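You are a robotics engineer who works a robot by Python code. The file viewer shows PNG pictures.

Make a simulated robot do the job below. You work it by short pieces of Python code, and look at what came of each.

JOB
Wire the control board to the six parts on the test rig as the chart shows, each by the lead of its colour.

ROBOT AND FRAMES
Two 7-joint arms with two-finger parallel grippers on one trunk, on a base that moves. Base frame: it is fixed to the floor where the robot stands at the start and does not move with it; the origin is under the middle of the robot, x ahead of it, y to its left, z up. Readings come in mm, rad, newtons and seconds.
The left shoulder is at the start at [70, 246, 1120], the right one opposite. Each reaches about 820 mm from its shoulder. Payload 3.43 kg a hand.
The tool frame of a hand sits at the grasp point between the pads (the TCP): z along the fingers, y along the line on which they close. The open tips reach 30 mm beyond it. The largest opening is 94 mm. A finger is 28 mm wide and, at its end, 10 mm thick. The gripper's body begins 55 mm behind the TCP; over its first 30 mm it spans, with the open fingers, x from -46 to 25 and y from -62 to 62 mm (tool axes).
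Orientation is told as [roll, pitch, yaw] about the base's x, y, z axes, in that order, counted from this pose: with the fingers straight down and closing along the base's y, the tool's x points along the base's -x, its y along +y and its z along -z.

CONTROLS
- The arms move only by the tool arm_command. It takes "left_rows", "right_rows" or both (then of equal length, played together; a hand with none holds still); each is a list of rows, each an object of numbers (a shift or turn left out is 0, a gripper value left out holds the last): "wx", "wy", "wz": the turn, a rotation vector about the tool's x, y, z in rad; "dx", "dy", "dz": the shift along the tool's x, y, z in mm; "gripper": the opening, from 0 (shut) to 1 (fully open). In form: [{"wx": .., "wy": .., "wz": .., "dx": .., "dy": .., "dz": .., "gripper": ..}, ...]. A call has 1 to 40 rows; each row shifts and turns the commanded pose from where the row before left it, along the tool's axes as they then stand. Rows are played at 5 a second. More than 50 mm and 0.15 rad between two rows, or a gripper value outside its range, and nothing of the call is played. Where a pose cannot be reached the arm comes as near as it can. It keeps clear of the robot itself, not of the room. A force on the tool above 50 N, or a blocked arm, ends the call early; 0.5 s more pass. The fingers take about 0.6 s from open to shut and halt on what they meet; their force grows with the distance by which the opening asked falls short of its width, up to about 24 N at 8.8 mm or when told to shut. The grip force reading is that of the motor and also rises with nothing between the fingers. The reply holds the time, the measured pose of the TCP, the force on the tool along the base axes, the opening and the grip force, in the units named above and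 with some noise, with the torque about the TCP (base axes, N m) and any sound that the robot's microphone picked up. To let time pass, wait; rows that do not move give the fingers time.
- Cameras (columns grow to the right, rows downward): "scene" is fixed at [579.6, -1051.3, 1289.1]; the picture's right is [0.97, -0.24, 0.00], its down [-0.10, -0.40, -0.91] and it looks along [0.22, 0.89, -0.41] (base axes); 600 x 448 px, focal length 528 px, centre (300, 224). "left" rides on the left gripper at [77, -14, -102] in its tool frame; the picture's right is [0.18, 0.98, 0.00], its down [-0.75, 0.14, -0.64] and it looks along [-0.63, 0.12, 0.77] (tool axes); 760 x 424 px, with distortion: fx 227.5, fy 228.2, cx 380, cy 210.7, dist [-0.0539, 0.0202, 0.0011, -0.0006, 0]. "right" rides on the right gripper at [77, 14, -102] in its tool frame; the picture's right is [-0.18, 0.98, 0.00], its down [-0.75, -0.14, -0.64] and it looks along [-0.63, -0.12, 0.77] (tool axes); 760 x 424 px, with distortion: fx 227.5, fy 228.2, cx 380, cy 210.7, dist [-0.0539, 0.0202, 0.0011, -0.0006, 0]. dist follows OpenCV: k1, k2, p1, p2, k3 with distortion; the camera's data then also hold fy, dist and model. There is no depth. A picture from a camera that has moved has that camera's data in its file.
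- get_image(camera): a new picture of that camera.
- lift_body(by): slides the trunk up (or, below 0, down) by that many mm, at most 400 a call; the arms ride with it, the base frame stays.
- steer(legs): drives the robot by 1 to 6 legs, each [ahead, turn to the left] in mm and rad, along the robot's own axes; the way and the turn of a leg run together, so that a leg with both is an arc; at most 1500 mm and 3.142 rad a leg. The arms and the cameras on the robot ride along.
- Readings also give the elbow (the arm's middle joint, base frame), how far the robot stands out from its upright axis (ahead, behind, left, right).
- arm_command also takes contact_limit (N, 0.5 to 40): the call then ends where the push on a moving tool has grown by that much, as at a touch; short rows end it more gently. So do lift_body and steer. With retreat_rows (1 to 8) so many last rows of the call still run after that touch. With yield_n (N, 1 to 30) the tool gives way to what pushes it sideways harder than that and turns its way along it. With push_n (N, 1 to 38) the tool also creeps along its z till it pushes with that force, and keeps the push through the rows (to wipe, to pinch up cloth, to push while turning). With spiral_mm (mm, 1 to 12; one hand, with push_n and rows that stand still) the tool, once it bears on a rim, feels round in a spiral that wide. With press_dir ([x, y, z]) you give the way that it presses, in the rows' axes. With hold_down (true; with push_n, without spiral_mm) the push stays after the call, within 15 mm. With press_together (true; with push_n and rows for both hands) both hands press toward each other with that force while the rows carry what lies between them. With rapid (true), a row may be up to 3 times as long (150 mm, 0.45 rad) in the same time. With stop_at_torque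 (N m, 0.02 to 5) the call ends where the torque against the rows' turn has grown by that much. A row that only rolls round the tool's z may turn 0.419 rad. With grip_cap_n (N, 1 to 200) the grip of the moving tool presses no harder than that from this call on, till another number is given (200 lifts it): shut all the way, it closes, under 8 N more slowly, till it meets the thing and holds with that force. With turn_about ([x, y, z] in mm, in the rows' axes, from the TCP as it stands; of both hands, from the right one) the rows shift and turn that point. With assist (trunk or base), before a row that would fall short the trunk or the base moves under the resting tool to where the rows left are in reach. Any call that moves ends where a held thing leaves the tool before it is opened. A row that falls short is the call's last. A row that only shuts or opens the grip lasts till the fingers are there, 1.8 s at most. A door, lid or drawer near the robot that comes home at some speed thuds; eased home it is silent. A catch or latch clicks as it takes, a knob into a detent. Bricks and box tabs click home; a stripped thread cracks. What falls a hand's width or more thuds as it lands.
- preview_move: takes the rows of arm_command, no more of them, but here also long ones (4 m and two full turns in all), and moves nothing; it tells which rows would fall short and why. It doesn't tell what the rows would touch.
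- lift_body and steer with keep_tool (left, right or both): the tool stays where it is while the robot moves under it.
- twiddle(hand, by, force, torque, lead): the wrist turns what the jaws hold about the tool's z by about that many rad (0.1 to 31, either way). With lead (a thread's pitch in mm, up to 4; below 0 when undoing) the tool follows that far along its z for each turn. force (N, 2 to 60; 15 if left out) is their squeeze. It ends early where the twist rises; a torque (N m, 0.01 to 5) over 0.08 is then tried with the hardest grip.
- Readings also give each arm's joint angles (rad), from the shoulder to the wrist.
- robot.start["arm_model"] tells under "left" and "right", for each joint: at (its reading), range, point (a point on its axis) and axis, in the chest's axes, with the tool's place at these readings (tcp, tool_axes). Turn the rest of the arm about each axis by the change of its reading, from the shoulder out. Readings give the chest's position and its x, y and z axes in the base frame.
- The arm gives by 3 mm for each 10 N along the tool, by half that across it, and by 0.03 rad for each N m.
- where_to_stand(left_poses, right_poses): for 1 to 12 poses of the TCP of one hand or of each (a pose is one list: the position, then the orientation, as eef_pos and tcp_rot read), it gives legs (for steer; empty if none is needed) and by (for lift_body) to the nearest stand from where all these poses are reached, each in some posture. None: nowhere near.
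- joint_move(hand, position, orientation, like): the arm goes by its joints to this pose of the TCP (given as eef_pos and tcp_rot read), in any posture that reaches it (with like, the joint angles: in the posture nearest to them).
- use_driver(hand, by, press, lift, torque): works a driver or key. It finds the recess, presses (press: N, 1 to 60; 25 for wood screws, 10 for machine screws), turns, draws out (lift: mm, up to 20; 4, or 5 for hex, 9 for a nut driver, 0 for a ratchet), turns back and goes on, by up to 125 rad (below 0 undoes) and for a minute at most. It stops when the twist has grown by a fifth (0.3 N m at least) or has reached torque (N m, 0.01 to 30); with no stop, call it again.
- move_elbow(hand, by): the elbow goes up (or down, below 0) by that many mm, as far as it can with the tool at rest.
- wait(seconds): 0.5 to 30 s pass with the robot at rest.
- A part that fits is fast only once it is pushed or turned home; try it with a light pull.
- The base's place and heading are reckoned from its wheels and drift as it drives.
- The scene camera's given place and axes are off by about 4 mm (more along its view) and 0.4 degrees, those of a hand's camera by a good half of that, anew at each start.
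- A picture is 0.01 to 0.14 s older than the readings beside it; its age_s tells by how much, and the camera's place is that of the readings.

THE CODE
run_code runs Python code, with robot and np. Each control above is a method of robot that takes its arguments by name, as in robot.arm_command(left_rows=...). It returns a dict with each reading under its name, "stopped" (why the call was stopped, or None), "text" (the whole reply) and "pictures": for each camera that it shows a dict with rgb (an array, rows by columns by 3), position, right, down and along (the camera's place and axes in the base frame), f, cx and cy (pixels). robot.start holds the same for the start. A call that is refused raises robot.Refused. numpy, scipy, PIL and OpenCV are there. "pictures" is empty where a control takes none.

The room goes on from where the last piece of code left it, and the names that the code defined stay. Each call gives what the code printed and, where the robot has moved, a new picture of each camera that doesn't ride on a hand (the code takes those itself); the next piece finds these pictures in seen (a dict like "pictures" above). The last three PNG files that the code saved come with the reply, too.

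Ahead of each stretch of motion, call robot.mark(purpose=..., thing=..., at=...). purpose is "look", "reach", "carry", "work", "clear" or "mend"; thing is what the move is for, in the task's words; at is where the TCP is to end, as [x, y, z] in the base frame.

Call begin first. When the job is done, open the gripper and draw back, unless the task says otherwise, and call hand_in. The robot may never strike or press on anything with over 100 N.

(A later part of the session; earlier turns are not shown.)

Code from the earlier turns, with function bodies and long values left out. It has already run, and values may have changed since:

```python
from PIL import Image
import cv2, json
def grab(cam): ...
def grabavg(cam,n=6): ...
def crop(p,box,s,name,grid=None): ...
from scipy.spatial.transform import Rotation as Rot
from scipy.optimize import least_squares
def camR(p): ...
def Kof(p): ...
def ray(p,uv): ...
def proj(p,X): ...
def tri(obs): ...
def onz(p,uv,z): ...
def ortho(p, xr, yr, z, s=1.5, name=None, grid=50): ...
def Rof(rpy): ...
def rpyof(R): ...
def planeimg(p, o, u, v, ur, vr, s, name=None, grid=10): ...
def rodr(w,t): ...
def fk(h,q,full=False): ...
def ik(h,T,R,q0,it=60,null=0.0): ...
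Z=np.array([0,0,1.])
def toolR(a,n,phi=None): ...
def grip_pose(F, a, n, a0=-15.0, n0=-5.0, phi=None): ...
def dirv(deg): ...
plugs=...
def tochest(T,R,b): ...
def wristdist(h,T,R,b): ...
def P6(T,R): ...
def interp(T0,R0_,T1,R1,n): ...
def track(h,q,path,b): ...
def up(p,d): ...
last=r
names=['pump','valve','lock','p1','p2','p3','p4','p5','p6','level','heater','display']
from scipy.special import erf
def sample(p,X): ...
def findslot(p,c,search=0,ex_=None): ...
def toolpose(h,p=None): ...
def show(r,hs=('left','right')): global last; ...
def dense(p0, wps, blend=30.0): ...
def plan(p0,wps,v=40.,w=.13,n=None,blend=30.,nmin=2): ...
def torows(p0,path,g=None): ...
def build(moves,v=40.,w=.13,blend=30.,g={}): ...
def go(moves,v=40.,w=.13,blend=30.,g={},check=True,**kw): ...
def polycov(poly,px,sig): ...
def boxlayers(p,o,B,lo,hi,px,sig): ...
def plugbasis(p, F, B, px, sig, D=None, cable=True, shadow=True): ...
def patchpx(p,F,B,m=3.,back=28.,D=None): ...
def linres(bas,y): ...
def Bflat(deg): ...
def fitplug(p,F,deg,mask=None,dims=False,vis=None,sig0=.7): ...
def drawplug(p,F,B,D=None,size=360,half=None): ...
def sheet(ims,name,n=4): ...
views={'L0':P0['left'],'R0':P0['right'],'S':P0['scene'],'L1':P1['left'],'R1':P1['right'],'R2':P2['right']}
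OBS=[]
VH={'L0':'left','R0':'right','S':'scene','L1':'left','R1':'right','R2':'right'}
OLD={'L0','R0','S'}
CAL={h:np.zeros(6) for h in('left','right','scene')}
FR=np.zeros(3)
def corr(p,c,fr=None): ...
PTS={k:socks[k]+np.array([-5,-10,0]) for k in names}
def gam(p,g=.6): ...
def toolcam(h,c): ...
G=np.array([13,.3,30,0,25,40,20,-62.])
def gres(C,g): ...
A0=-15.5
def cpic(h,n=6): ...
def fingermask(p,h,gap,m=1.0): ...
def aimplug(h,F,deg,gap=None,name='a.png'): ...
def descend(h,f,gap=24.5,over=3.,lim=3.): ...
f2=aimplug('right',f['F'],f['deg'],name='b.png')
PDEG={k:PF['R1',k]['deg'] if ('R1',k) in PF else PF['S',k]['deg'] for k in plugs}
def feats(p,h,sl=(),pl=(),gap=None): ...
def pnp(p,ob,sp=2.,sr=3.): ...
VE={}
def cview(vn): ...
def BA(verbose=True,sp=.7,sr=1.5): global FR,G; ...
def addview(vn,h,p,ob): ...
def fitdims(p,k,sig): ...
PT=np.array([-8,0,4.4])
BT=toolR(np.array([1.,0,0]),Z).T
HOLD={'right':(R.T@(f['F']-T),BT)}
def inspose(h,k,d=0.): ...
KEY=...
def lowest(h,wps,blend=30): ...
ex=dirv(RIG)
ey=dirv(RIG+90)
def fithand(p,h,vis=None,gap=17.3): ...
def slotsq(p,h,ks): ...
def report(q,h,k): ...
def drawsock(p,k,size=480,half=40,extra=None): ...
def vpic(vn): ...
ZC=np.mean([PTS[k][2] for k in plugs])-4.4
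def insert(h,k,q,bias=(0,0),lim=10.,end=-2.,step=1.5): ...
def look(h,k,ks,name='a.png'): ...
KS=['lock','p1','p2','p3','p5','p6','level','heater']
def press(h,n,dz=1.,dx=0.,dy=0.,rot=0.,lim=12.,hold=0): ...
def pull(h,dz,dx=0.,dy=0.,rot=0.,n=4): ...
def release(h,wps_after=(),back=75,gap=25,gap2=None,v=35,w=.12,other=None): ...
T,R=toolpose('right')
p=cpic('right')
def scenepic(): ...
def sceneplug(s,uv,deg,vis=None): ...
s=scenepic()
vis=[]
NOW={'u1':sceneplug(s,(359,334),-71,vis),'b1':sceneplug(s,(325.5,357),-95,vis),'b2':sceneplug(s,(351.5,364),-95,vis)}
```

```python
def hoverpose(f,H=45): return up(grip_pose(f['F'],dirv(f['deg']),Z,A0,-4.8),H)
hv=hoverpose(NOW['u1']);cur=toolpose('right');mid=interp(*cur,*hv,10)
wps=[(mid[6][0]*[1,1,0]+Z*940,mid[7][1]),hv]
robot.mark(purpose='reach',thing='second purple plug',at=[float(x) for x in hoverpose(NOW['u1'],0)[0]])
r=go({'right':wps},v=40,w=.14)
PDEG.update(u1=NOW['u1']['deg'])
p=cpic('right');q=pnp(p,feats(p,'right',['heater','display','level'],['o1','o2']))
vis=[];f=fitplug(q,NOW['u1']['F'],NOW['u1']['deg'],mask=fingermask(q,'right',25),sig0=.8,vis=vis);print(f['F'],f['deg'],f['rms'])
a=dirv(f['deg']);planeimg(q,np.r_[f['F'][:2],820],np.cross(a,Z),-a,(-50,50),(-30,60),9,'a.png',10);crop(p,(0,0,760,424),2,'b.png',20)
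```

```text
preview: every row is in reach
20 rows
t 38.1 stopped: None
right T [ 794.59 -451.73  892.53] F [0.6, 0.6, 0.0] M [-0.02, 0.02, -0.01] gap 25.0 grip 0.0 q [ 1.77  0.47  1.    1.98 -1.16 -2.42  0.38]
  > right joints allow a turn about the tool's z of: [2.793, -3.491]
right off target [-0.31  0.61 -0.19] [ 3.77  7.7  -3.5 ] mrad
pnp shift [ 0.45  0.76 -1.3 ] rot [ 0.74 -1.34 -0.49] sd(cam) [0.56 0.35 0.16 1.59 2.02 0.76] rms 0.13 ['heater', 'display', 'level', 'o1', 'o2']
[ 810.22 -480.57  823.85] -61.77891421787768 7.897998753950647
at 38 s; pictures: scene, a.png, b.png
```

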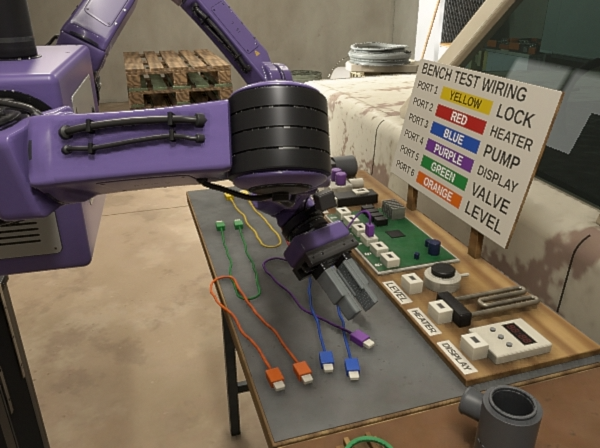

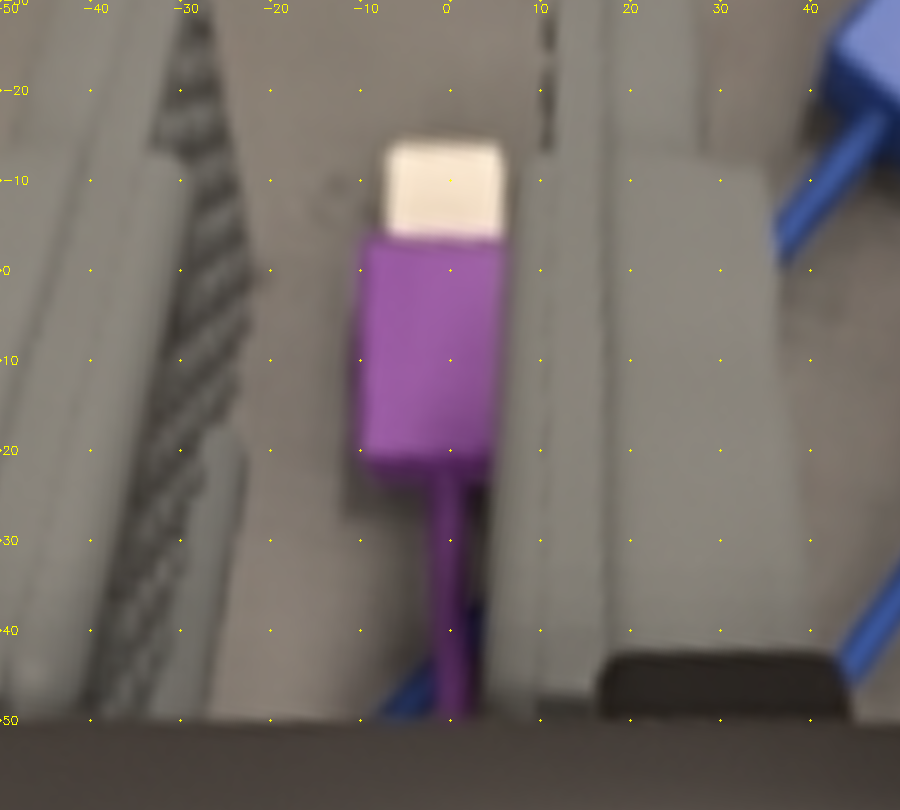

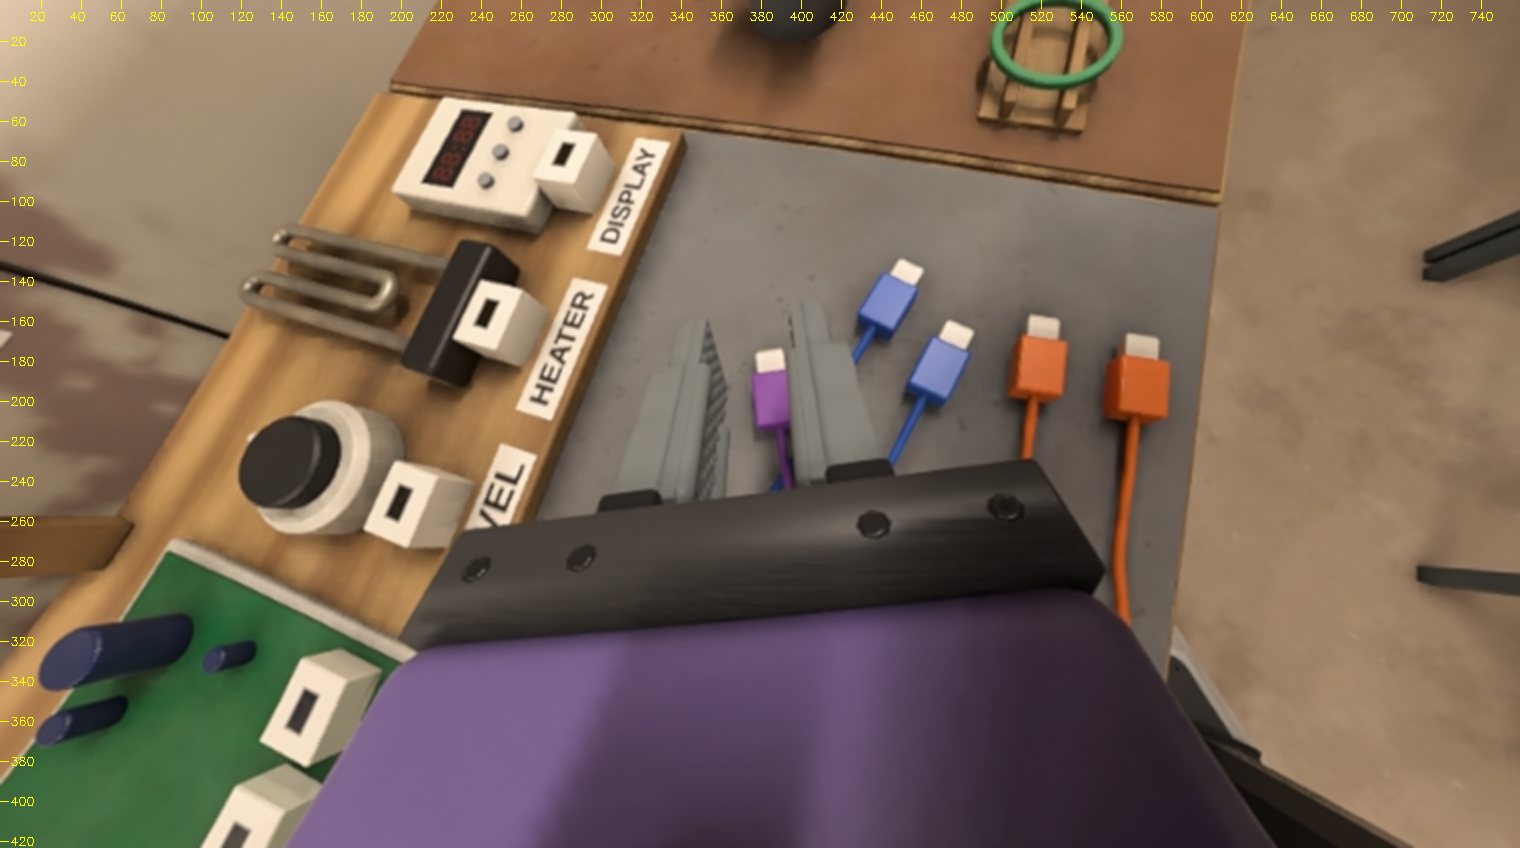

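```python
def descend(h,q,f,side=0.,gap=None,n0=-4.6,lim=3.,a0=None):
    a=dirv(f['deg']);gp=grip_pose(f['F']+side*np.cross(a,Z),a,Z,A0 if a0 is None else a0,n0);cur=q['tool']
    H=cur[0][2]-gp[0][2]
    path=plan(cur,[up(gp,max(18.,H-18)),up(gp,3.)],v=5.,w=.03,blend=6)+[up(gp,d) for d in(1.8,.8,0)]
    r=robot.arm_command(**{h+'_rows':torows(cur,path,None if gap is None else gap/94)},contact_limit=lim);print(len(path),'rows');show(r,[h]);return gp
def inhand(h,f,sl,pl,gap,name='a.png'):
    p=cpic(h);ob=feats(p,h,sl,pl);q=pnp(p,ob);T,R=q['tool'];vis=[]
    g=fitplug(q,f['F'],f['deg'],mask=fingermask(q,h,gap,0),sig0=.8 if h=='right' else .6,vis=vis)
    Ft=R.T@(g['F']-T);Bt=R.T@Bflat(g['deg'])
    print('plug',g['F'],'%.1f rms %.1f'%(g['deg'],g['rms']),'F tool',Ft,'corner',Bflat(g['deg']).T@(T+R@np.array([-14,0,30])-g['F']),'twist',Rot.from_matrix(BT.T@Bt).as_rotvec()*1000)
    Image.fromarray(np.hstack([vis[0],cv2.resize(p['rgb'][110:250,300:460],(411,360),interpolation=cv2.INTER_CUBIC)])).save(name)
    g.update(Ft=Ft,Bt=Bt,q=q,ob=ob,p=p);return g
def shut(h,g,sl,pl,name='b.png'):
    r=robot.arm_command(**{h+'_rows':[{'gripper':0.0}]});show(r,[h])
    g2=inhand(h,g,sl,pl,17.3,name);Ft=g2['Ft'].copy();Ft[1]=0
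    pitch=Rot.from_matrix(BT.T@g2['Bt']).as_rotvec()[1]
    HOLD[h]=(Ft,BT@rodr(np.array([0,1.,0]),pitch));return g2
SL=['heater','display','level','p6'];PL=['o1','o2']
gp=descend('right',q,f,side=-2.2)
g=inhand('right',f,SL,PL,25)
```

```text
14 rows
t 41.2 stopped: None
right T [ 797.39 -450.96  849.3 ] F [0.1, -1.1, 1.7] M [-0.06, 0.01, 0.03] gap 25.1 grip 0.1 q [ 1.69  0.44  0.97  1.92 -1.26 -2.36  0.37]
  > right joints allow a turn about the tool's z of: [2.793, -3.491]
pnp shift [ 0.01 -0.12 -0.7 ] rot [ 0.47 -1.25 -1.21] sd(cam) [0.4  0.22 0.1  1.11 1.48 0.66] rms 0.14 ['heater', 'display', 'level', 'o1', 'o2']
plug [ 810.25 -480.68  823.85] -61.5 rms 9.7 F tool [-1.9   2.75 40.53] corner [-15.54   2.87  -3.88] twist [-2.08  0.67  7.42]
at 41 s; pictures: scene, a.png
```

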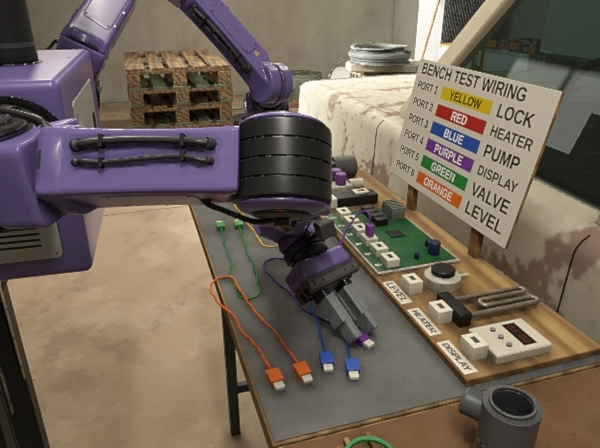

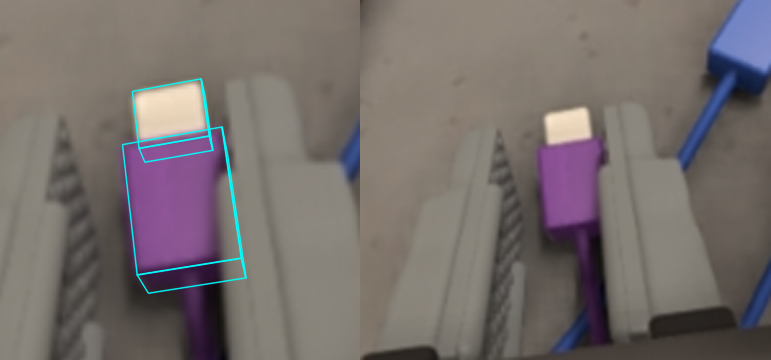

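```python
g2=shut('right',g,SL,PL)
def carrypath(h,k,lift=45,zmid=925,via=None,H=24):
    cur=toolpose(h);tg=inspose(h,k,H);mid=interp(*cur,*tg,10)
    w=[(cur[0]+Z*lift,mid[0][1])]
    if via is None: w.append((mid[4][0]*[1,1,0]+Z*zmid,mid[5][1]))
    else:
        for P_,s_ in via: w.append((np.array(P_,float),interp(*cur,*tg,100)[int(s_*100)-1][1]))
    d=w[-1][0]-tg[0];d[2]=0;d*=10/np.linalg.norm(d)
    return w+[(tg[0]+d+Z*20,tg[1]),tg]
wps=carrypath('right','display');lowest('right',wps);go({'right':wps},v=30,w=.13,check='only')
```

```text
t 41.7 stopped: None
right T [ 796.32 -451.94  847.56] F [-0.1, -0.1, 2.1] M [-0.04, 0.0, 0.01] gap 17.0 grip 23.9 q [ 1.69  0.44  0.97  1.92 -1.27 -2.36  0.36]
  > right joints allow a turn about the tool's z of: [2.793, -3.491]
pnp shift [0.47 0.72 0.15] rot [ 1.64 -1.36  0.59] sd(cam) [0.23 0.17 0.09 0.72 0.91 0.49] rms 0.17 ['heater', 'display', 'level', 'p6', 'o1', 'o2']
plug [ 811.88 -478.35  823.85] -61.8 rms 6.9 F tool [-1.74  0.05 39.2 ] corner [-14.56  -0.05  -4.78] twist [-2.16  1.38 -7.41]
[ 796. -452.  853.] low 12 [ 816. -489.  823.] xmax 834.0
[ 796. -452.  870.] low 12 [ 815. -488.  838.] xmax 833.0
[ 798. -453.  889.] low 12 [ 815. -488.  855.] xmax 833.0
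[ 803. -457.  896.] low 12 [ 820. -491.  860.] xmax 839.0
[ 810. -463.  900.] low 12 [ 825. -494.  862.] xmax 849.0
[ 816. -468.  903.] low 12 [ 831. -497.  863.] xmax 860.0
[ 823. -473.  907.] low 12 [ 837. -500.  865.] xmax 871.0
[ 830. -478.  910.] low 12 [ 844. -503.  867.] xmax 880.0
[ 836. -483.  914.] low 12 [ 850. -505.  869.] xmax 888.0
[ 843. -488.  917.] low 12 [ 857. -508.  871.] xmax 895.0
[ 849. -494.  921.] low 12 [ 865. -510.  874.] xmax 901.0
[ 856. -499.  924.] low 12 [ 872. -513.  877.] xmax 906.0
[ 863. -504.  925.] low 12 [ 880. -516.  878.] xmax 911.0
[ 870. -510.  926.] low 12 [ 889. -519.  878.] xmax 914.0
[ 877. -516.  926.] low 12 [ 898. -522.  879.] xmax 917.0
[ 884. -521.  926.] low 12 [ 907. -525.  879.] xmax 919.0
[ 891. -527.  926.] low 12 [ 916. -529.  881.] xmax 924.0
[ 898. -532.  927.] low 12 [ 925. -533.  882.] xmax 930.0
[ 906. -538.  926.] low 12 [ 934. -537.  883.] xmax 937.0
[ 914. -545.  915.] low 12 [ 944. -543.  873.] xmax 945.0
[ 918. -547.  907.] low 12 [ 947. -545.  865.] xmax 948.0
preview: every row is in reach
at 42 s; pictures: scene, b.png
```

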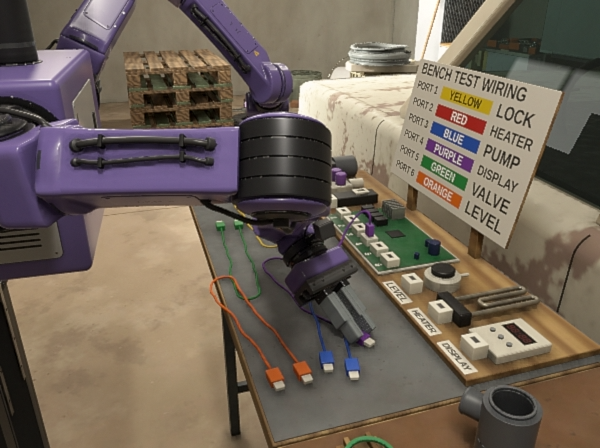

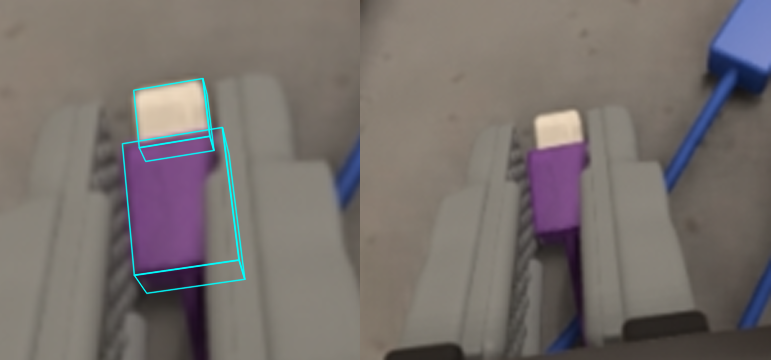

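```python
X,e=tri([(cview('S'),(513,400)),(cview('R1'),(321.5,174))]);print('pipe top',X,e)
for z in (860,880,900): print(z,onz(cview('S'),(462,398),z),onz(cview('S'),(490,392),z))
pts=np.vstack([T+KEY@R.T for T,R in plan(toolpose('right'),wps)]+[inspose('right','display',-2)[0]+KEY@inspose('right','display')[1].T])
d=np.linalg.norm(pts[:,:2]-X[:2],axis=1);i=np.argsort(d)[:6];print(np.c_[pts[i],d[i]])
```

```text
pipe top [ 884.35 -678.52  865.19] [np.float64(22.589527524250304), np.float64(22.58952752424999)]
860 [ 862.27 -650.35  860.  ] [ 898.72 -649.29  860.  ]
880 [ 848.72 -669.41  880.  ] [ 883.46 -668.4   880.  ]
900 [ 835.17 -688.46  900.  ] [ 868.21 -687.5   900.  ]
[[ 869.4  -605.81  912.01   74.23]
 [ 869.4  -605.81  938.01   74.23]
 [ 866.27 -603.34  945.99   77.33]
 [ 861.35 -597.14  961.38   84.57]
 [ 927.49 -601.87  978.66   87.96]
 [ 927.49 -601.87  952.66   87.96]]
at 42 s; pictures: none, as the robot has not moved
```

```python
robot.mark(purpose='carry',thing='second purple plug to DISPLAY',at=[float(x) for x in inspose('right','display')[0]])
r=go({'right':wps},v=30,w=.13,check=False)
q=look('right','display',['p3','p5','p6','level','heater','display'])
crop(q,(0,0,760,424),2,'b.png',20)
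```

```text
21 rows
t 46.4 stopped: None
right T [ 917.73 -549.11  907.9 ] F [0.0, -0.5, -0.2] M [-0.02, -0.03, 0.01] gap 17.0 grip 23.8 q [ 1.58  1.15  1.39  1.85 -1.76 -1.1   1.12]
  > right joints allow a turn about the tool's z of: [1.92, -4.014]
right off target [ 0.18 -1.69  0.67] [ 0.51 -2.32 -4.84] mrad
pnp shift [-0.22  0.01 -0.32] rot [-0.06  0.15  0.04] sd(cam) [1.02 0.87 1.68 2.91 2.9  2.97] rms 0.01 ['heater']
pnp shift [-0.22  0.01 -0.32] rot [-0.06  0.15  0.04] sd(cam) [1.02 0.87 1.68 2.91 2.9  2.97] rms 0.01 ['heater']
tip from slot: x -0.06 y -1.77 z 12.39 tilt mrad [ 0.45 -2.17 -4.79]
in hand: slip along -0.42, sideways 0.26, turn 1.2 deg, rms 18.5
at 46 s; pictures: scene, a.png, b.png
```

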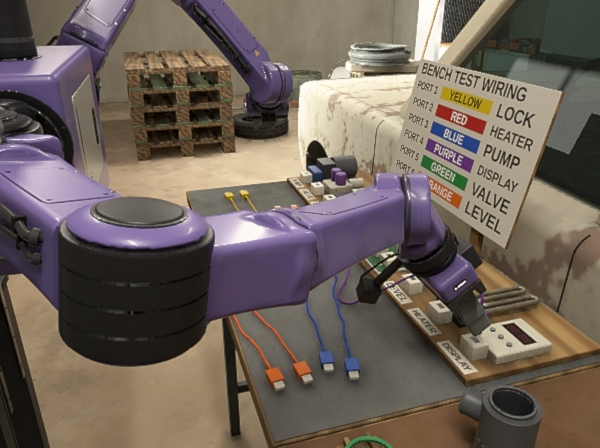

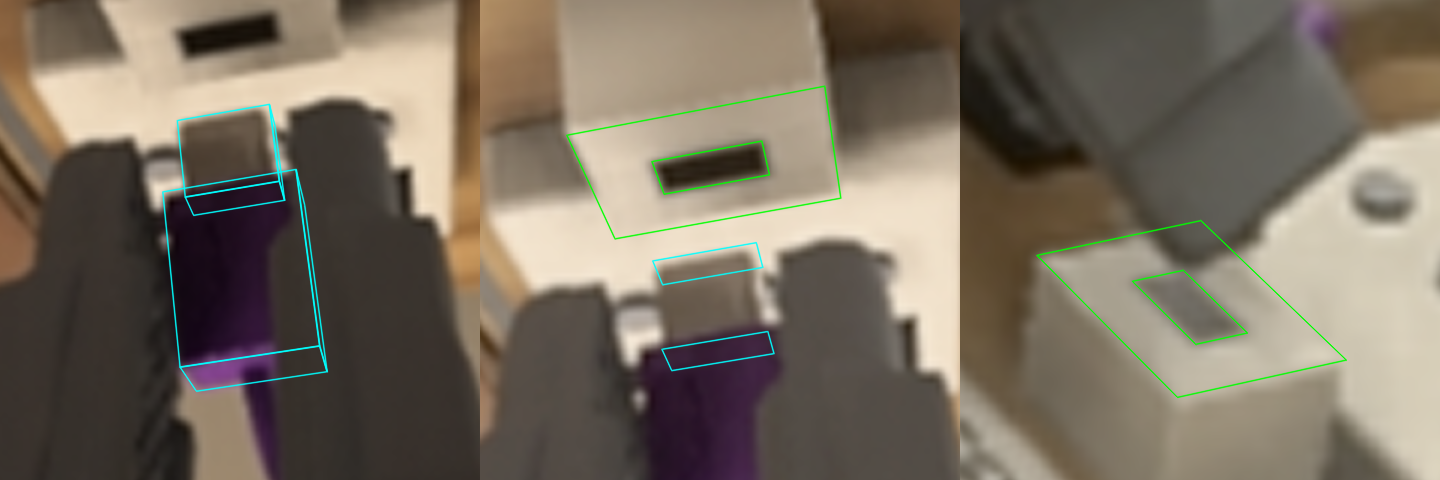

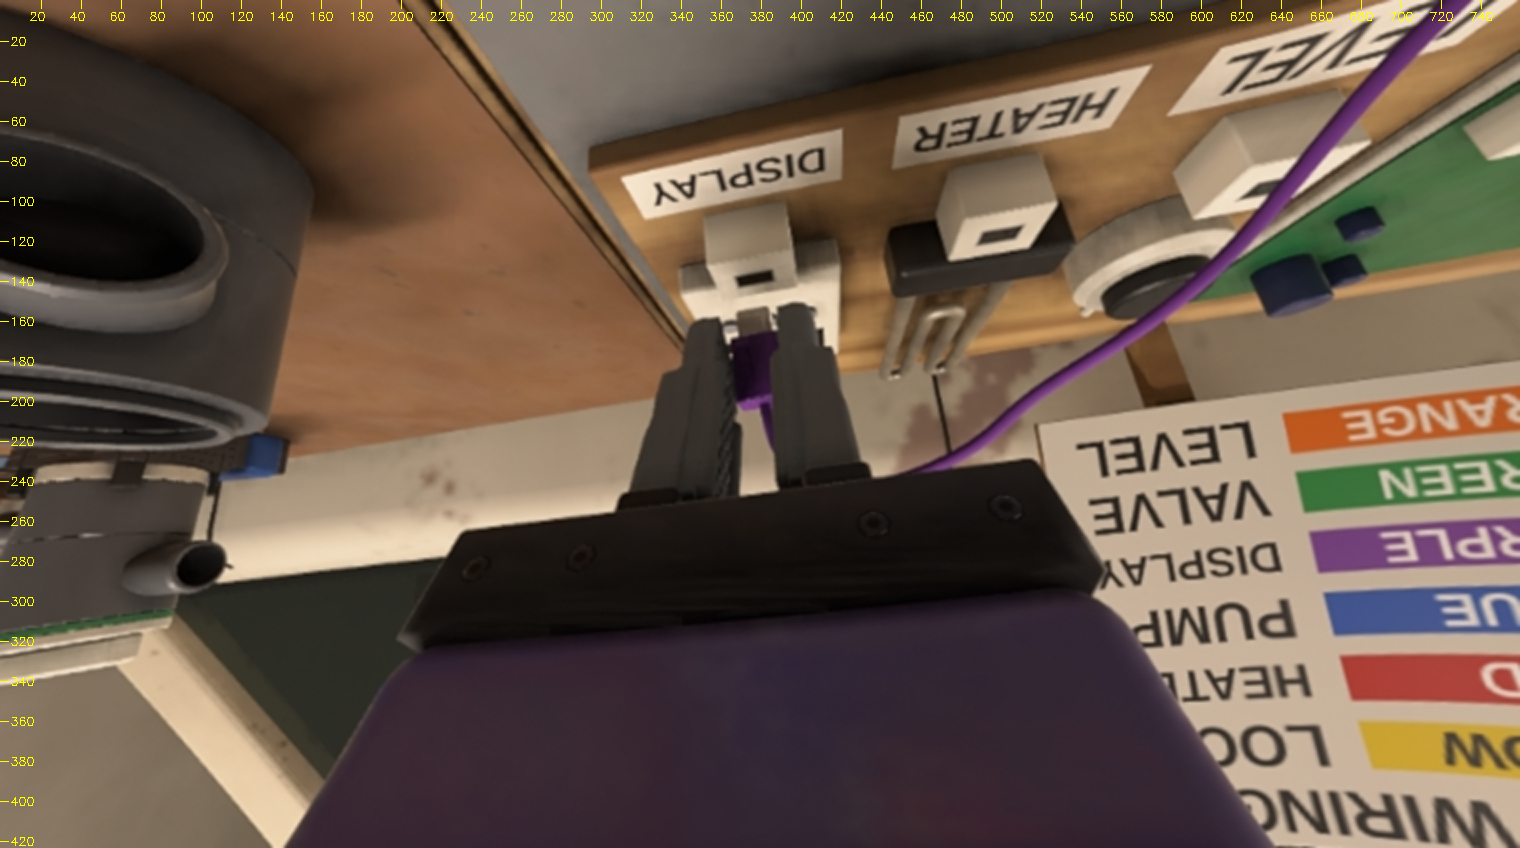

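```python
def findslot(p,c,search=0,ex_=None):
    e1=ex;e2=ey;c=np.array(c,float)
    if search:
        s=2;a=planeimg(p,c,e2,e1,(-search-11,search+11),(-search-8,search+8),s,grid=0).mean(2).astype(np.float32)
        t=np.ones((16*s,22*s),np.float32);t[4*s:12*s,4*s:18*s]=0;t=cv2.GaussianBlur(t,(0,0),2)
        m=cv2.matchTemplate(a,t,cv2.TM_CCOEFF_NORMED);j,i=np.unravel_index(m.argmax(),m.shape)
        c=c+e2*(i/s-search)+e1*(j/s-search)
        if m.max()<.8: return None
    for it in range(2):
        U,V=np.meshgrid(np.arange(-11,11.1,.5),np.arange(-8,8.1,.5));U=U.ravel();V=V.ravel()
        col,uv=sample(p,c+U[:,None]*e2+V[:,None]*e1);g=col.mean(1)
        if uv.min()<1 or uv[:,0].max()>p['rgb'].shape[1]-2 or uv[:,1].max()>p['rgb'].shape[0]-2: return None
        def f(x):
            u=U-x[0];v=V-x[1];w=.25*(erf((u+x[2])/x[4])-erf((u-x[2])/x[4]))*(erf((v+x[3])/x[5])-erf((v-x[3])/x[5]))
            return (x[6]+x[8]*U+x[9]*V)*(1-w)+(x[6]-x[7])*w-g
        r=least_squares(f,[0,0,7,4,1.5,1.5,g.max(),g.max()-g.min(),0,0]);x=r.x
        c=c+x[0]*e2+x[1]*e1
    return dict(c=c,uv=proj(p,c)[0],w=2*x[2],h=2*x[3],con=x[7],rms=np.sqrt(np.mean(r.fun**2)))
def rigimg(p,z,name=None): return planeimg(p,PTS['p3']*[1,1,0]+Z*z,-ey,-ex,(-420,450),(5,55),1.7,name,grid=0)
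Image.fromarray(np.vstack([rigimg(cview(v),z) for z in(829,833) for v in('L1','R1','R3','R4','S')])).save('a.png')
print({k:round(float(-(PTS[k]-PTS['p3'])@ey),1) for k in names})
```

```text
{'pump': -344.2, 'valve': -256.0, 'lock': -169.2, 'p1': -88.0, 'p2': -43.9, 'p3': 0.0, 'p4': 44.0, 'p5': 88.0, 'p6': 132.0, 'level': 213.0, 'heater': 300.0, 'display': 387.1}
at 46 s; pictures: a.png
```

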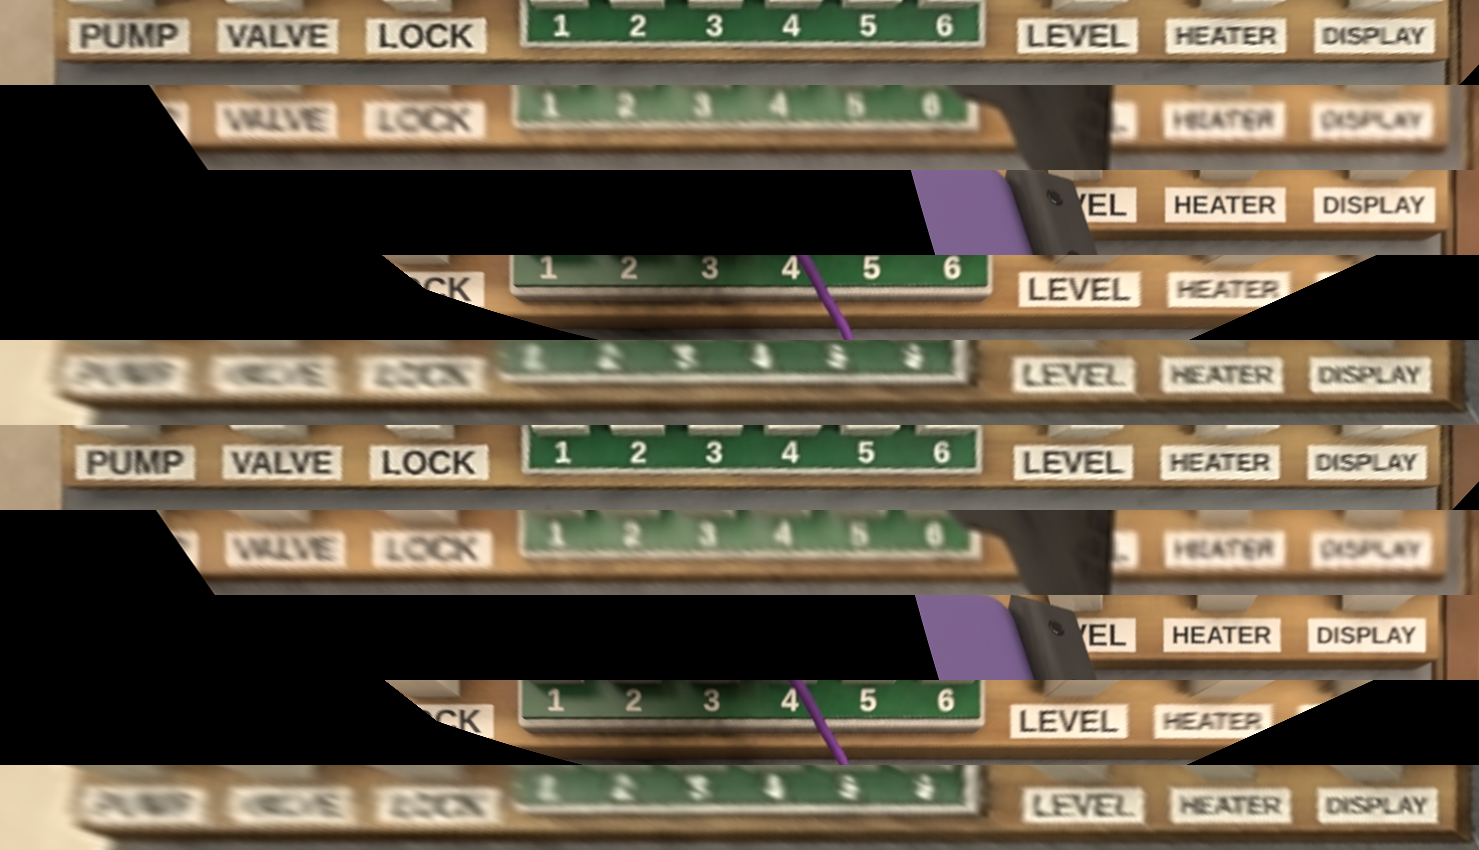

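```python
PATCH={};L1c=cview('L1');PS=3
def mkpatch(k,c,hy,hx):
    PTS[k]=c;t=planeimg(L1c,c,ey,ex,(-hy,hy+.01),(-hx,hx+.01),PS,grid=0).mean(2).astype(np.float32);PATCH[k]=(t,hy,hx);return proj(L1c,c)[0]
new=[]
for k in names:
    b=PTS[k] if k!='pump' else PTS['valve']+87.05*ey
    if k[0]=='p' and k!='pump': new.append(('n'+k,mkpatch('n'+k,(b-20.5*ex)*[1,1,0]+Z*836,9,7)))
    else:
        for s_,nm in((1,'L'),(-1,'R')): new.append((k+nm,mkpatch(k+nm,(b-26.5*ex+s_*22*ey)*[1,1,0]+Z*830,17,12)))
def findpatch(p,k,search=4,thr=.9):
    t,hy,hx=PATCH[k];c=PTS[k];uv=proj(p,[c+ey*hy*i+ex*hx*j for i in(-1,1) for j in(-1,1)])
    if ((c-p['position'])@camR(p))[2]<30 or uv.min()<2 or uv[:,0].max()>p['rgb'].shape[1]-3 or uv[:,1].max()>p['rgb'].shape[0]-3:return None
    a=planeimg(p,c,ey,ex,(-hy-search,hy+search+.01),(-hx-search,hx+search+.01),PS,grid=0).mean(2).astype(np.float32)
    best=None
    for sa,st_ in((.5,.5),(2,.5),(.5,3)):
        m=cv2.matchTemplate(cv2.GaussianBlur(a,(0,0),sa),cv2.GaussianBlur(t,(0,0),st_),cv2.TM_CCOEFF_NORMED)
        if best is None or m.max()>best.max():best=m
    m=best;j,i=np.unravel_index(m.argmax(),m.shape)
    if m.max()<thr or not(0<i<m.shape[1]-1 and 0<j<m.shape[0]-1):return None
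    di=.5*(m[j,i-1]-m[j,i+1])/(m[j,i-1]-2*m[j,i]+m[j,i+1]);dj=.5*(m[j-1,i]-m[j+1,i])/(m[j-1,i]-2*m[j,i]+m[j+1,i])
    return proj(p,c+ey*((i+di)/PS-search)+ex*((j+dj)/PS-search))[0]
FILLED={'p4'}
def feats(p,h,sl=None,pl=(),gap=None,search=4):
    out=[]
    for k in (sl if sl is not None else names):
        if (k in FILLED and sl is None) or ((PTS[k]-p['position'])@camR(p))[2]<30:continue
        f=findslot(p,PTS[k],search+1)
        if f and 11.5<f['w']<15.5 and 6<f['h']<9 and f['con']>50 and f['rms']<.075*f['con']: out.append((k,f['uv'],.2))
    for k in PATCH:
        uv=findpatch(p,k,search)
        if uv is not None: out.append((k,uv,.3))
    for k in pl:
        F=PTS[k]-Bflat(PDEG[k])@PT
        f=fitplug(p,F,PDEG[k],mask=fingermask(p,h,gap or last[h+'_finger_gap']),sig0=.8 if h=='right' else .6);out.append((k,f['uv'],.35))
    return out
for k,uv in new: OBS.append(('L1',k,uv,.1))
f=findslot(L1c,PTS['valve']+87.05*ey,3);OBS.append(('L1','pump',f['uv'],.2));print(f)
for vn in ['R1','R2','R3','R4','S','L0']:
    p=cview(vn);n=0
    for k in PATCH:
        uv=findpatch(p,k,5)
        if uv is not None: OBS.append((vn,k,uv,.3));n+=1
    print(vn,n)
addview('R5','right',g2['p'],feats(g2['q'],'right',SL,PL,17))
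ob=feats(q,'right');print([o[0] for o in ob]);addview('R6','right',q,ob)
BA(['p4','display','pump','valve','displayL','np3','lockL','pumpL'])
q=vpic('R6');report(q,'right','display')
```

```text
{'c': array([892.04, 182.86, 852.08]), 'uv': array([569.13, 149.38]), 'w': np.float64(13.554907032205048), 'h': np.float64(7.639381642599589), 'con': np.float64(146.3645237072402), 'rms': np.float64(5.715099629267647)}
R1 13
R2 3
R3 5
R4 7
S 9
L0 6
['heater', 'display', 'heaterL', 'displayR']
code24:27: RuntimeWarning: invalid value encountered in sqrt
  sd=np.sqrt(np.diag(np.linalg.inv(r.jac.T@r.jac)))
cost 21.50891977063835
left [-0.65 -0.91 -3.44  1.2  -2.44 -0.26] +- [0.18 0.4  0.61 1.69 1.2  1.12]
right [ 0.86 -0.03  0.33  2.15  2.    1.36] +- [0.16 0.38 0.58 1.16 0.97 0.93]
scene [-1.3   1.08 -4.17 -1.36 -2.44 -0.53] +- [2.07 1.31 2.11 1.03 1.84 2.08]
frame [-3.12 -5.73 -3.84] G [ 13.56   0.58  30.26   0.35  24.8   38.9   21.36 -63.37] grms 0.5720672549195043
{'R2': 0.04, 'R1': 0.06, 'L1': 0.02, 'S': 0.06, 'L0': 0.07, 'R0': 0.03, 'R3': 0.07, 'R4': 0.04, 'R5': 0.05, 'R6': 0.01}
R2 [ 0.59 -0.76  1.22] [-0.73 -0.88 -0.38]
R1 [-0.37  0.34 -0.41] [-0.06  1.28  0.96]
L1 [ 0.34 -0.66 -0.38] [-0.45 -0.28 -0.69]
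L0 [-0.02  0.03  0.28] [-0.37 -0.21  0.28]
R0 [0.1  0.01 0.09] [ 0.18 -0.37 -0.18]
R3 [-0.37 -0.41 -0.24] [-0.63  0.56  0.29]
R4 [-0.37  0.79 -0.3 ] [0.42 0.33 0.26]
R5 [0.43 0.59 0.18] [ 1.11 -0.82  0.26]
R6 [-0.13 -0.11 -0.21] [-0.13  0.18 -0.02]
display [ 941.23 -546.    852.27] [0.58 0.47 0.63]
displayL [ 913.22 -525.71  830.26] [0.56 0.48 0.68]
lockL [869.12  13.09 862.24] [nan nan nan]
np3 [ 894.24 -161.09  837.94] [0.61 0.54 0.72]
p4 [ 918.06 -203.67  852.27] [0.61 0.55 0.65]
pump [891.91 182.49 852.26] [0.89 1.21 0.65]
pumpL [861.79 189.68 843.32] [1.94 8.8  9.69]
valve [897.89  95.54 852.26] [0.8  0.98 0.65]
tip from slot: x 0.16 y -1.73 z 12.31 tilt mrad [ 0.38 -2.13 -4.86]
at 46 s; pictures: none, as the robot has not moved
```

```python
def hp(a,s1):
    a=np.log(a+15);return cv2.GaussianBlur(a,(0,0),s1)-cv2.GaussianBlur(a,(0,0),9)
for k in PATCH:
    if k[0]!='n':
        uv=[o[2] for o in OBS if o[0]=='L1' and o[1]==k][0];PTS[k]=onz(cview('L1'),uv,830.26)
def remake():
    L1c=cview('L1')
    for k,(t,hy,hx) in list(PATCH.items()):
        uv=[o[2] for o in OBS if o[0]=='L1' and o[1]==k][0];c=onz(L1c,uv,PTS[k][2]);m=4
        hx=10 if k[0]!='n' else 7
        t=planeimg(L1c,c,ey,ex,(-hy-m,hy+m+.01),(-hx-m,hx+m+.01),PS,grid=0).mean(2).astype(np.float32)
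        if k[0]!='n': hx=11;t=planeimg(L1c,c,ey,ex,(-hy-m,hy+m+.01),(-hx-m,hx+m+.01),PS,grid=0).mean(2).astype(np.float32)
        PATCH[k]=([hp(t,s)[m*PS:-m*PS,m*PS:-m*PS] for s in(.5,3)],hy,hx)
remake()
def findpatch(p,k,search=4,thr=.85,dbg=False):
    ts,hy,hx=PATCH[k];c=PTS[k];uv=proj(p,[c+ey*hy*i+ex*hx*j for i in(-1,1) for j in(-1,1)])
    if ((c-p['position'])@camR(p))[2]<30 or uv.min()<2 or uv[:,0].max()>p['rgb'].shape[1]-3 or uv[:,1].max()>p['rgb'].shape[0]-3:return None
    a=planeimg(p,c,ey,ex,(-hy-search,hy+search+.01),(-hx-search,hx+search+.01),PS,grid=0).mean(2).astype(np.float32)
    ms=[cv2.matchTemplate(hp(a,sa),ts[it],cv2.TM_CCOEFF_NORMED) for sa,it in((.5,0),(2,0),(.5,1))];m=max(ms,key=lambda m:m.max())
    j,i=np.unravel_index(m.argmax(),m.shape)
    if dbg:print(k,m.max())
    if m.max()<thr or not(0<i<m.shape[1]-1 and 0<j<m.shape[0]-1):return None
    di=.5*(m[j,i-1]-m[j,i+1])/(m[j,i-1]-2*m[j,i]+m[j,i+1]);dj=.5*(m[j-1,i]-m[j+1,i])/(m[j-1,i]-2*m[j,i]+m[j+1,i])
    return proj(p,c+ey*((i+di)/PS-search)+ex*((j+dj)/PS-search))[0]
OBS[:]=[o for o in OBS if o[1] not in PATCH or o[0]=='L1']
for vn in ['R1','R2','R3','R4','R5','R6','S','L0']:
    p=cview(vn);n=0
    for k in PATCH:
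        uv=findpatch(p,k,4,dbg=vn=='R6')
        if uv is not None: OBS.append((vn,k,uv,.3));n+=1
    print(vn,n)
def BA(verbose=True,sp=.7,sr=1.5):
    global FR,G
    ks=sorted({o[1] for o in OBS});cams=['left','right','scene'];byv={}
    for o in OBS: byv.setdefault(o[0],[]).append(o)
    vs=[v for v in byv if VH[v]!='scene'];n1=21+3*len(ks)
    x0=np.r_[np.concatenate([CAL[c] for c in cams]),FR,np.concatenate([PTS[k] for k in ks]),np.concatenate([VE.get(v,np.zeros(6)) for v in vs]),G]
    groups=[([k for k in ks if k in names],.1),([k for k in ks if k in plugs],.3),([k for k in ks if k in PATCH and k[0]=='n'],.1),([k for k in ks if k in PATCH and k[0]!='n'],.1)]
    def un(x): return {c:x[6*i:6*i+6] for i,c in enumerate(cams)},x[18:21],{k:x[21+3*i:24+3*i] for i,k in enumerate(ks)},{v:x[n1+6*i:n1+6*i+6] for i,v in enumerate(vs)}
    def f(x,det=False):
        C,fr,P,E=un(x);res=[];dd={}
        for vn,os_ in byv.items():
            p=corr(views[vn],C[VH[vn]]+E.get(vn,0),fr if vn in OLD else None)
            e=proj(p,[P[o[1]] for o in os_])-np.array([o[2] for o in os_]);dd[vn]=e
            res.append((e/np.array([o[3] for o in os_])[:,None]).ravel())
        if det:return dd
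        for v in vs:res.append(E[v]/np.array([sp]*3+[sr]*3))
        for c in cams[:2]:res.append(C[c]/np.array([1.8,1.8,2.5,3.5,3.5,3.5]))
        res.append(C['scene']/np.array([3,3,6,6,6,6.]));res.append(fr/np.array([15,15,15.]))
        for g_,s_ in groups: zs=np.array([P[k][2] for k in g_]);res.append((zs-zs.mean())/s_)
        res.append(gres(C,x[-8:]))
        return np.concatenate(res)
    r=least_squares(f,x0,loss='soft_l1',f_scale=1.5,max_nfev=15);C,FR,P,E=un(r.x);CAL.update(C);PTS.update(P);VE.update(E);G=r.x[-8:]
    sd=np.sqrt(np.abs(np.diag(np.linalg.inv(r.jac.T@r.jac))))
    if verbose:
        for i,c in enumerate(cams[:2]):print(c,CAL[c],'+-',sd[6*i:6*i+6])
        print({vn:round(float(np.sqrt((e**2).mean())),2) for vn,e in f(r.x,True).items()})
        for i,k in enumerate(ks):
            if verbose is True or k in verbose: print(k,PTS[k],sd[21+3*i:24+3*i])
BA(['p4','display','pump','valve','displayL','np3','lockL','pumpL'])
ZC=np.mean([PTS[k][2] for k in plugs])-4.4
q5=vpic('R5');T,R=q5['tool'];f=fitplug(q5,np.r_[g2['F'][:2],ZC],g2['deg'],mask=fingermask(q5,'right',17.3,0),sig0=.8);Ft=R.T@(f['F']-T);print(Ft,HOLD['right'][0]);Ft[1]=0;HOLD['right']=(Ft,HOLD['right'][1])
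q=vpic('R6');report(q,'right','display')
q3=vpic('R3');T,R=q3['tool'];f=fitplug(q3,np.r_[f2['F'][:2],ZC],-67.5,mask=fingermask(q3,'right',25),sig0=.8);print('first plug',R.T@(f['F']-T))
```

```text
R1 10
R2 3
R3 5
R4 9
R5 7
heaterL 0.9014583
heaterR 0.8983904
displayL 0.8701831
displayR 0.92045224
R6 4
S 6
L0 3
left [-0.66 -0.92 -3.45  1.16 -2.4  -0.27] +- [0.18 0.4  0.6  1.68 1.19 1.12]
right [ 0.87 -0.05  0.31  2.07  1.97  1.32] +- [0.16 0.38 0.58 1.14 0.96 0.93]
{'R2': 0.04, 'R1': 0.07, 'L1': 0.03, 'S': 0.05, 'L0': 0.06, 'R0': 0.03, 'R3': 0.07, 'R4': 0.04, 'R5': 0.05, 'R6': 0.04}
display [ 941.23 -545.99  852.26] [0.58 0.47 0.63]
displayL [ 913.25 -525.73  830.25] [0.55 0.45 0.65]
lockL [875.87  29.05 830.27] [0.71 0.81 0.65]
np3 [ 894.28 -161.1   837.92] [0.59 0.53 0.65]
p4 [ 918.08 -203.67  852.26] [0.61 0.55 0.64]
pump [891.93 182.55 852.25] [0.88 1.18 0.64]
pumpL [864.13 202.44 830.27] [0.85 1.16 0.65]
valve [897.87  95.55 852.25] [0.79 0.96 0.64]
[-1.66  0.03 39.13] [-1.74  0.   39.2 ]
tip from slot: x 0.05 y -1.73 z 12.32 tilt mrad [ 0.36 -2.13 -4.95]
first plug [-1.35  0.28 39.67]
at 46 s; pictures: none, as the robot has not moved
```

```python
def enter(h,k,q,bias=(0,0),lim=4.,end=6.):
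    cur=q['tool'];Ft,Bt=HOLD[h];H=(cur[0]+cur[1]@Ft-PTS[k])[2];b=bias[0]*ex+bias[1]*ey
    def ps(d): T,R=inspose(h,k,d);return T+b,R
    path=plan(cur,[ps(min(H-3,20.)),ps(14.)],v=4.,w=.02,blend=2,nmin=3)+[ps(d) for d in np.linspace(14,end,5)[1:]]
    r=robot.arm_command(**{h+'_rows':torows(cur,path)},contact_limit=lim);print(len(path),'rows');show(r,[h]);return r
def slotsq(p,h,ks=None):
    q=pnp(p,feats(p,h,ks,search=5));ob=feats(q,h,ks,search=3);return pnp(p,ob),ob
def pnp(p,ob,sp=1.,sr=2.,say=False):
    def f(x):
        q=corr(p,x);e=(proj(q,[PTS[o[0]] for o in ob])-np.array([o[1] for o in ob]))/np.array([o[2] for o in ob])[:,None]
        return np.r_[e.ravel(),x[:3]/sp,x[3:]/sr]
    r=least_squares(f,np.zeros(6),loss='soft_l1',f_scale=2);q=corr(p,r.x)
    sd=np.sqrt(np.diag(np.linalg.inv(r.jac.T@r.jac)))
    q['info']='pnp shift %s sd %s rms %.2f n %d'%(q['position']-p['position'],sd[:3],np.sqrt(np.mean(r.fun[:-6]**2)),len(ob))
    if 'tool' in p:
        dR=camR(q)@camR(p).T;T,R=p['tool'];q['tool']=(q['position']+dR@(T-p['position']),dR@R)
    return q
def look(h,k,name='a.png',hand=True):
    p=cpic(h);q,ob=slotsq(p,h);print(q['info'],[o[0] for o in ob]);report(q,h,k);vis=[];x=fithand(q,h,vis)
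    T,R=q['tool'];vis.append(drawsock(q,k,extra=(T+R@HOLD[h][0],R@HOLD[h][1])))
    vis.append(drawsock(scenepic(),k,half=22));sheet(vis,name,3);q['raw']=p['raw'];q['ob']=ob;q['slip']=x;return q
def depth(h,k):
    p=cpic(h,3);q,ob=slotsq(p,h);T,R=q['tool'];report(q,h,k);return (T+R@HOLD[h][0]-PTS[k])[2]
def seat(h,k,q,what,bias=(0,0)):
    robot.mark(purpose='work',thing=what,at=[float(x) for x in inspose(h,k)[0]])
    r=enter(h,k,q,bias);d=depth(h,k)
    if d>9: print('NOT ENTERED');return False
    r=press(h,11,1.45,dx=.6,rot=.03,lim=22);FILLED.add(k);d=depth(h,k)
    return r
r=seat('right','display',q,'purple plug into DISPLAY')
q=look('right','display')
```

```text
9 rows
t 49.0 stopped: stopped in row 9 (right hand): the force on the tool changed by as much as was asked; the commanded pose now lies on the row's line, as far along as the tool got
right T [ 918.27 -545.52  892.47] F [0.8, 0.2, -0.6] M [-0.04, -0.04, -0.04] gap 17.0 grip 24.5 q [ 1.56  1.14  1.37  1.84 -1.8  -1.07  1.14]
  > right joints allow a turn about the tool's z of: [1.92, -4.189]
  > stopped in row 9 (right hand): the force on the tool changed by as much as was asked; the commanded pose now lies on the row's line, as far along as the tool got
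tip from slot: x 0.12 y 0.53 z -4.02 tilt mrad [ 0.51 -2.08 -4.13]
t 51.5 stopped: None
right T [ 918.62 -546.97  883.89] F [-0.2, -1.8, 11.6] M [-0.05, -0.27, -0.02] gap 17.0 grip 23.9 q [ 1.55  1.12  1.36  1.81 -1.79 -1.06  1.11]
  > right joints allow a turn about the tool's z of: [1.92, -4.014]
  > heard: snap
tip from slot: x 0.02 y 0.47 z -11.86 tilt mrad [-2.46 14.47  3.07]
pnp shift [-0.47 -0.14  0.01] sd [0.27 0.29 0.26] rms 0.21 n 6 ['heater', 'levelR', 'heaterL', 'heaterR', 'displayL', 'displayR']
tip from slot: x 0.02 y 0.47 z -11.86 tilt mrad [-2.46 14.47  3.07]
in hand: slip along 0.83, sideways 0.39, turn 1.3 deg, rms 13.2
at 52 s; pictures: scene, a.png
```

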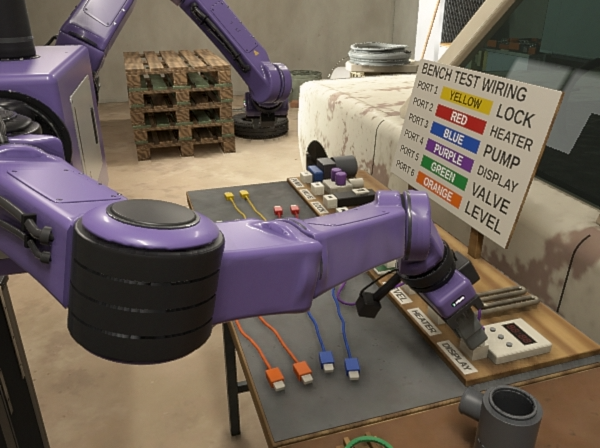

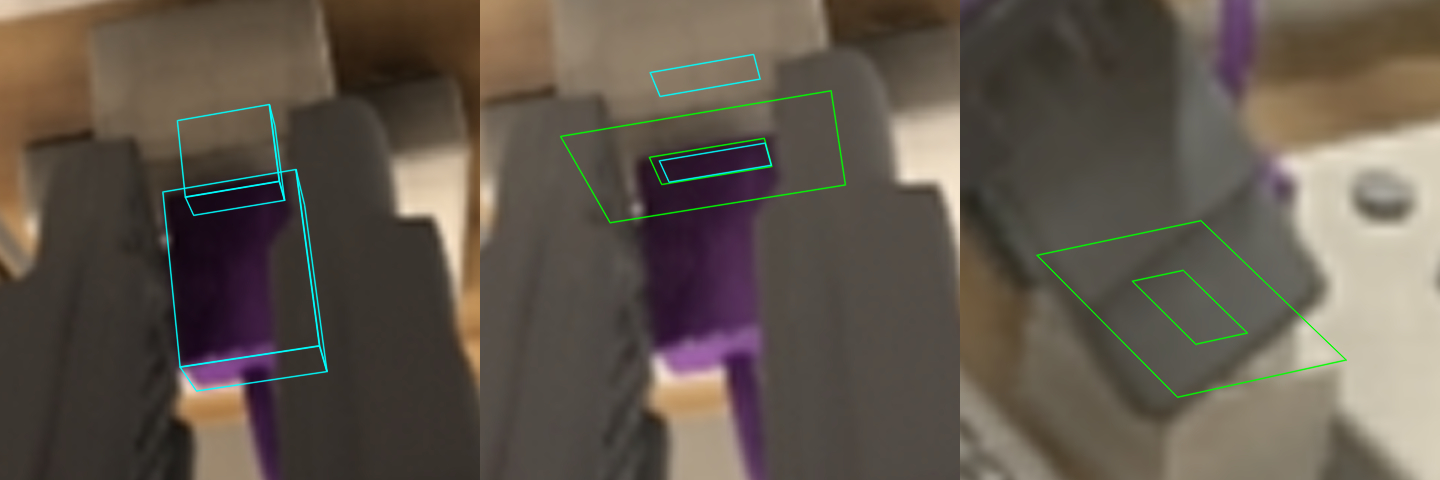

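```python
def tug(h,k,extra=2.):
    Fz=last[h+'_wrist_force'][2]
    r=pull(h,min(Fz*.65,12.)+extra+.5,dx=-.6,rot=-.03,n=3);return depth(h,k)
tug('right','display')
s=scenepic();vis=[];NOW={'b1':sceneplug(s,(325.5,357),-98,vis),'b2':sceneplug(s,(351.5,364),-101,vis)};sheet(vis,'b.png',2)
crop(s,(200,250,500,420),4,'a.png',10)
```

```text
t 52.6 stopped: None
right T [ 918.43 -546.32  884.23] F [1.5, 1.0, -4.7] M [-0.01, 0.07, -0.02] gap 17.0 grip 23.9 q [ 1.56  1.13  1.35  1.83 -1.8  -1.06  1.13]
  > right joints allow a turn about the tool's z of: [1.92, -4.189]
tip from slot: x 0.02 y 0.45 z -11.88 tilt mrad [-2.5   9.34  2.43]
[ 742.5  -517.12  823.97] -97.0 rms 7.4
[ 770.8  -539.17  823.97] -101.2 rms 7.2
at 53 s; pictures: scene, b.png, a.png
```

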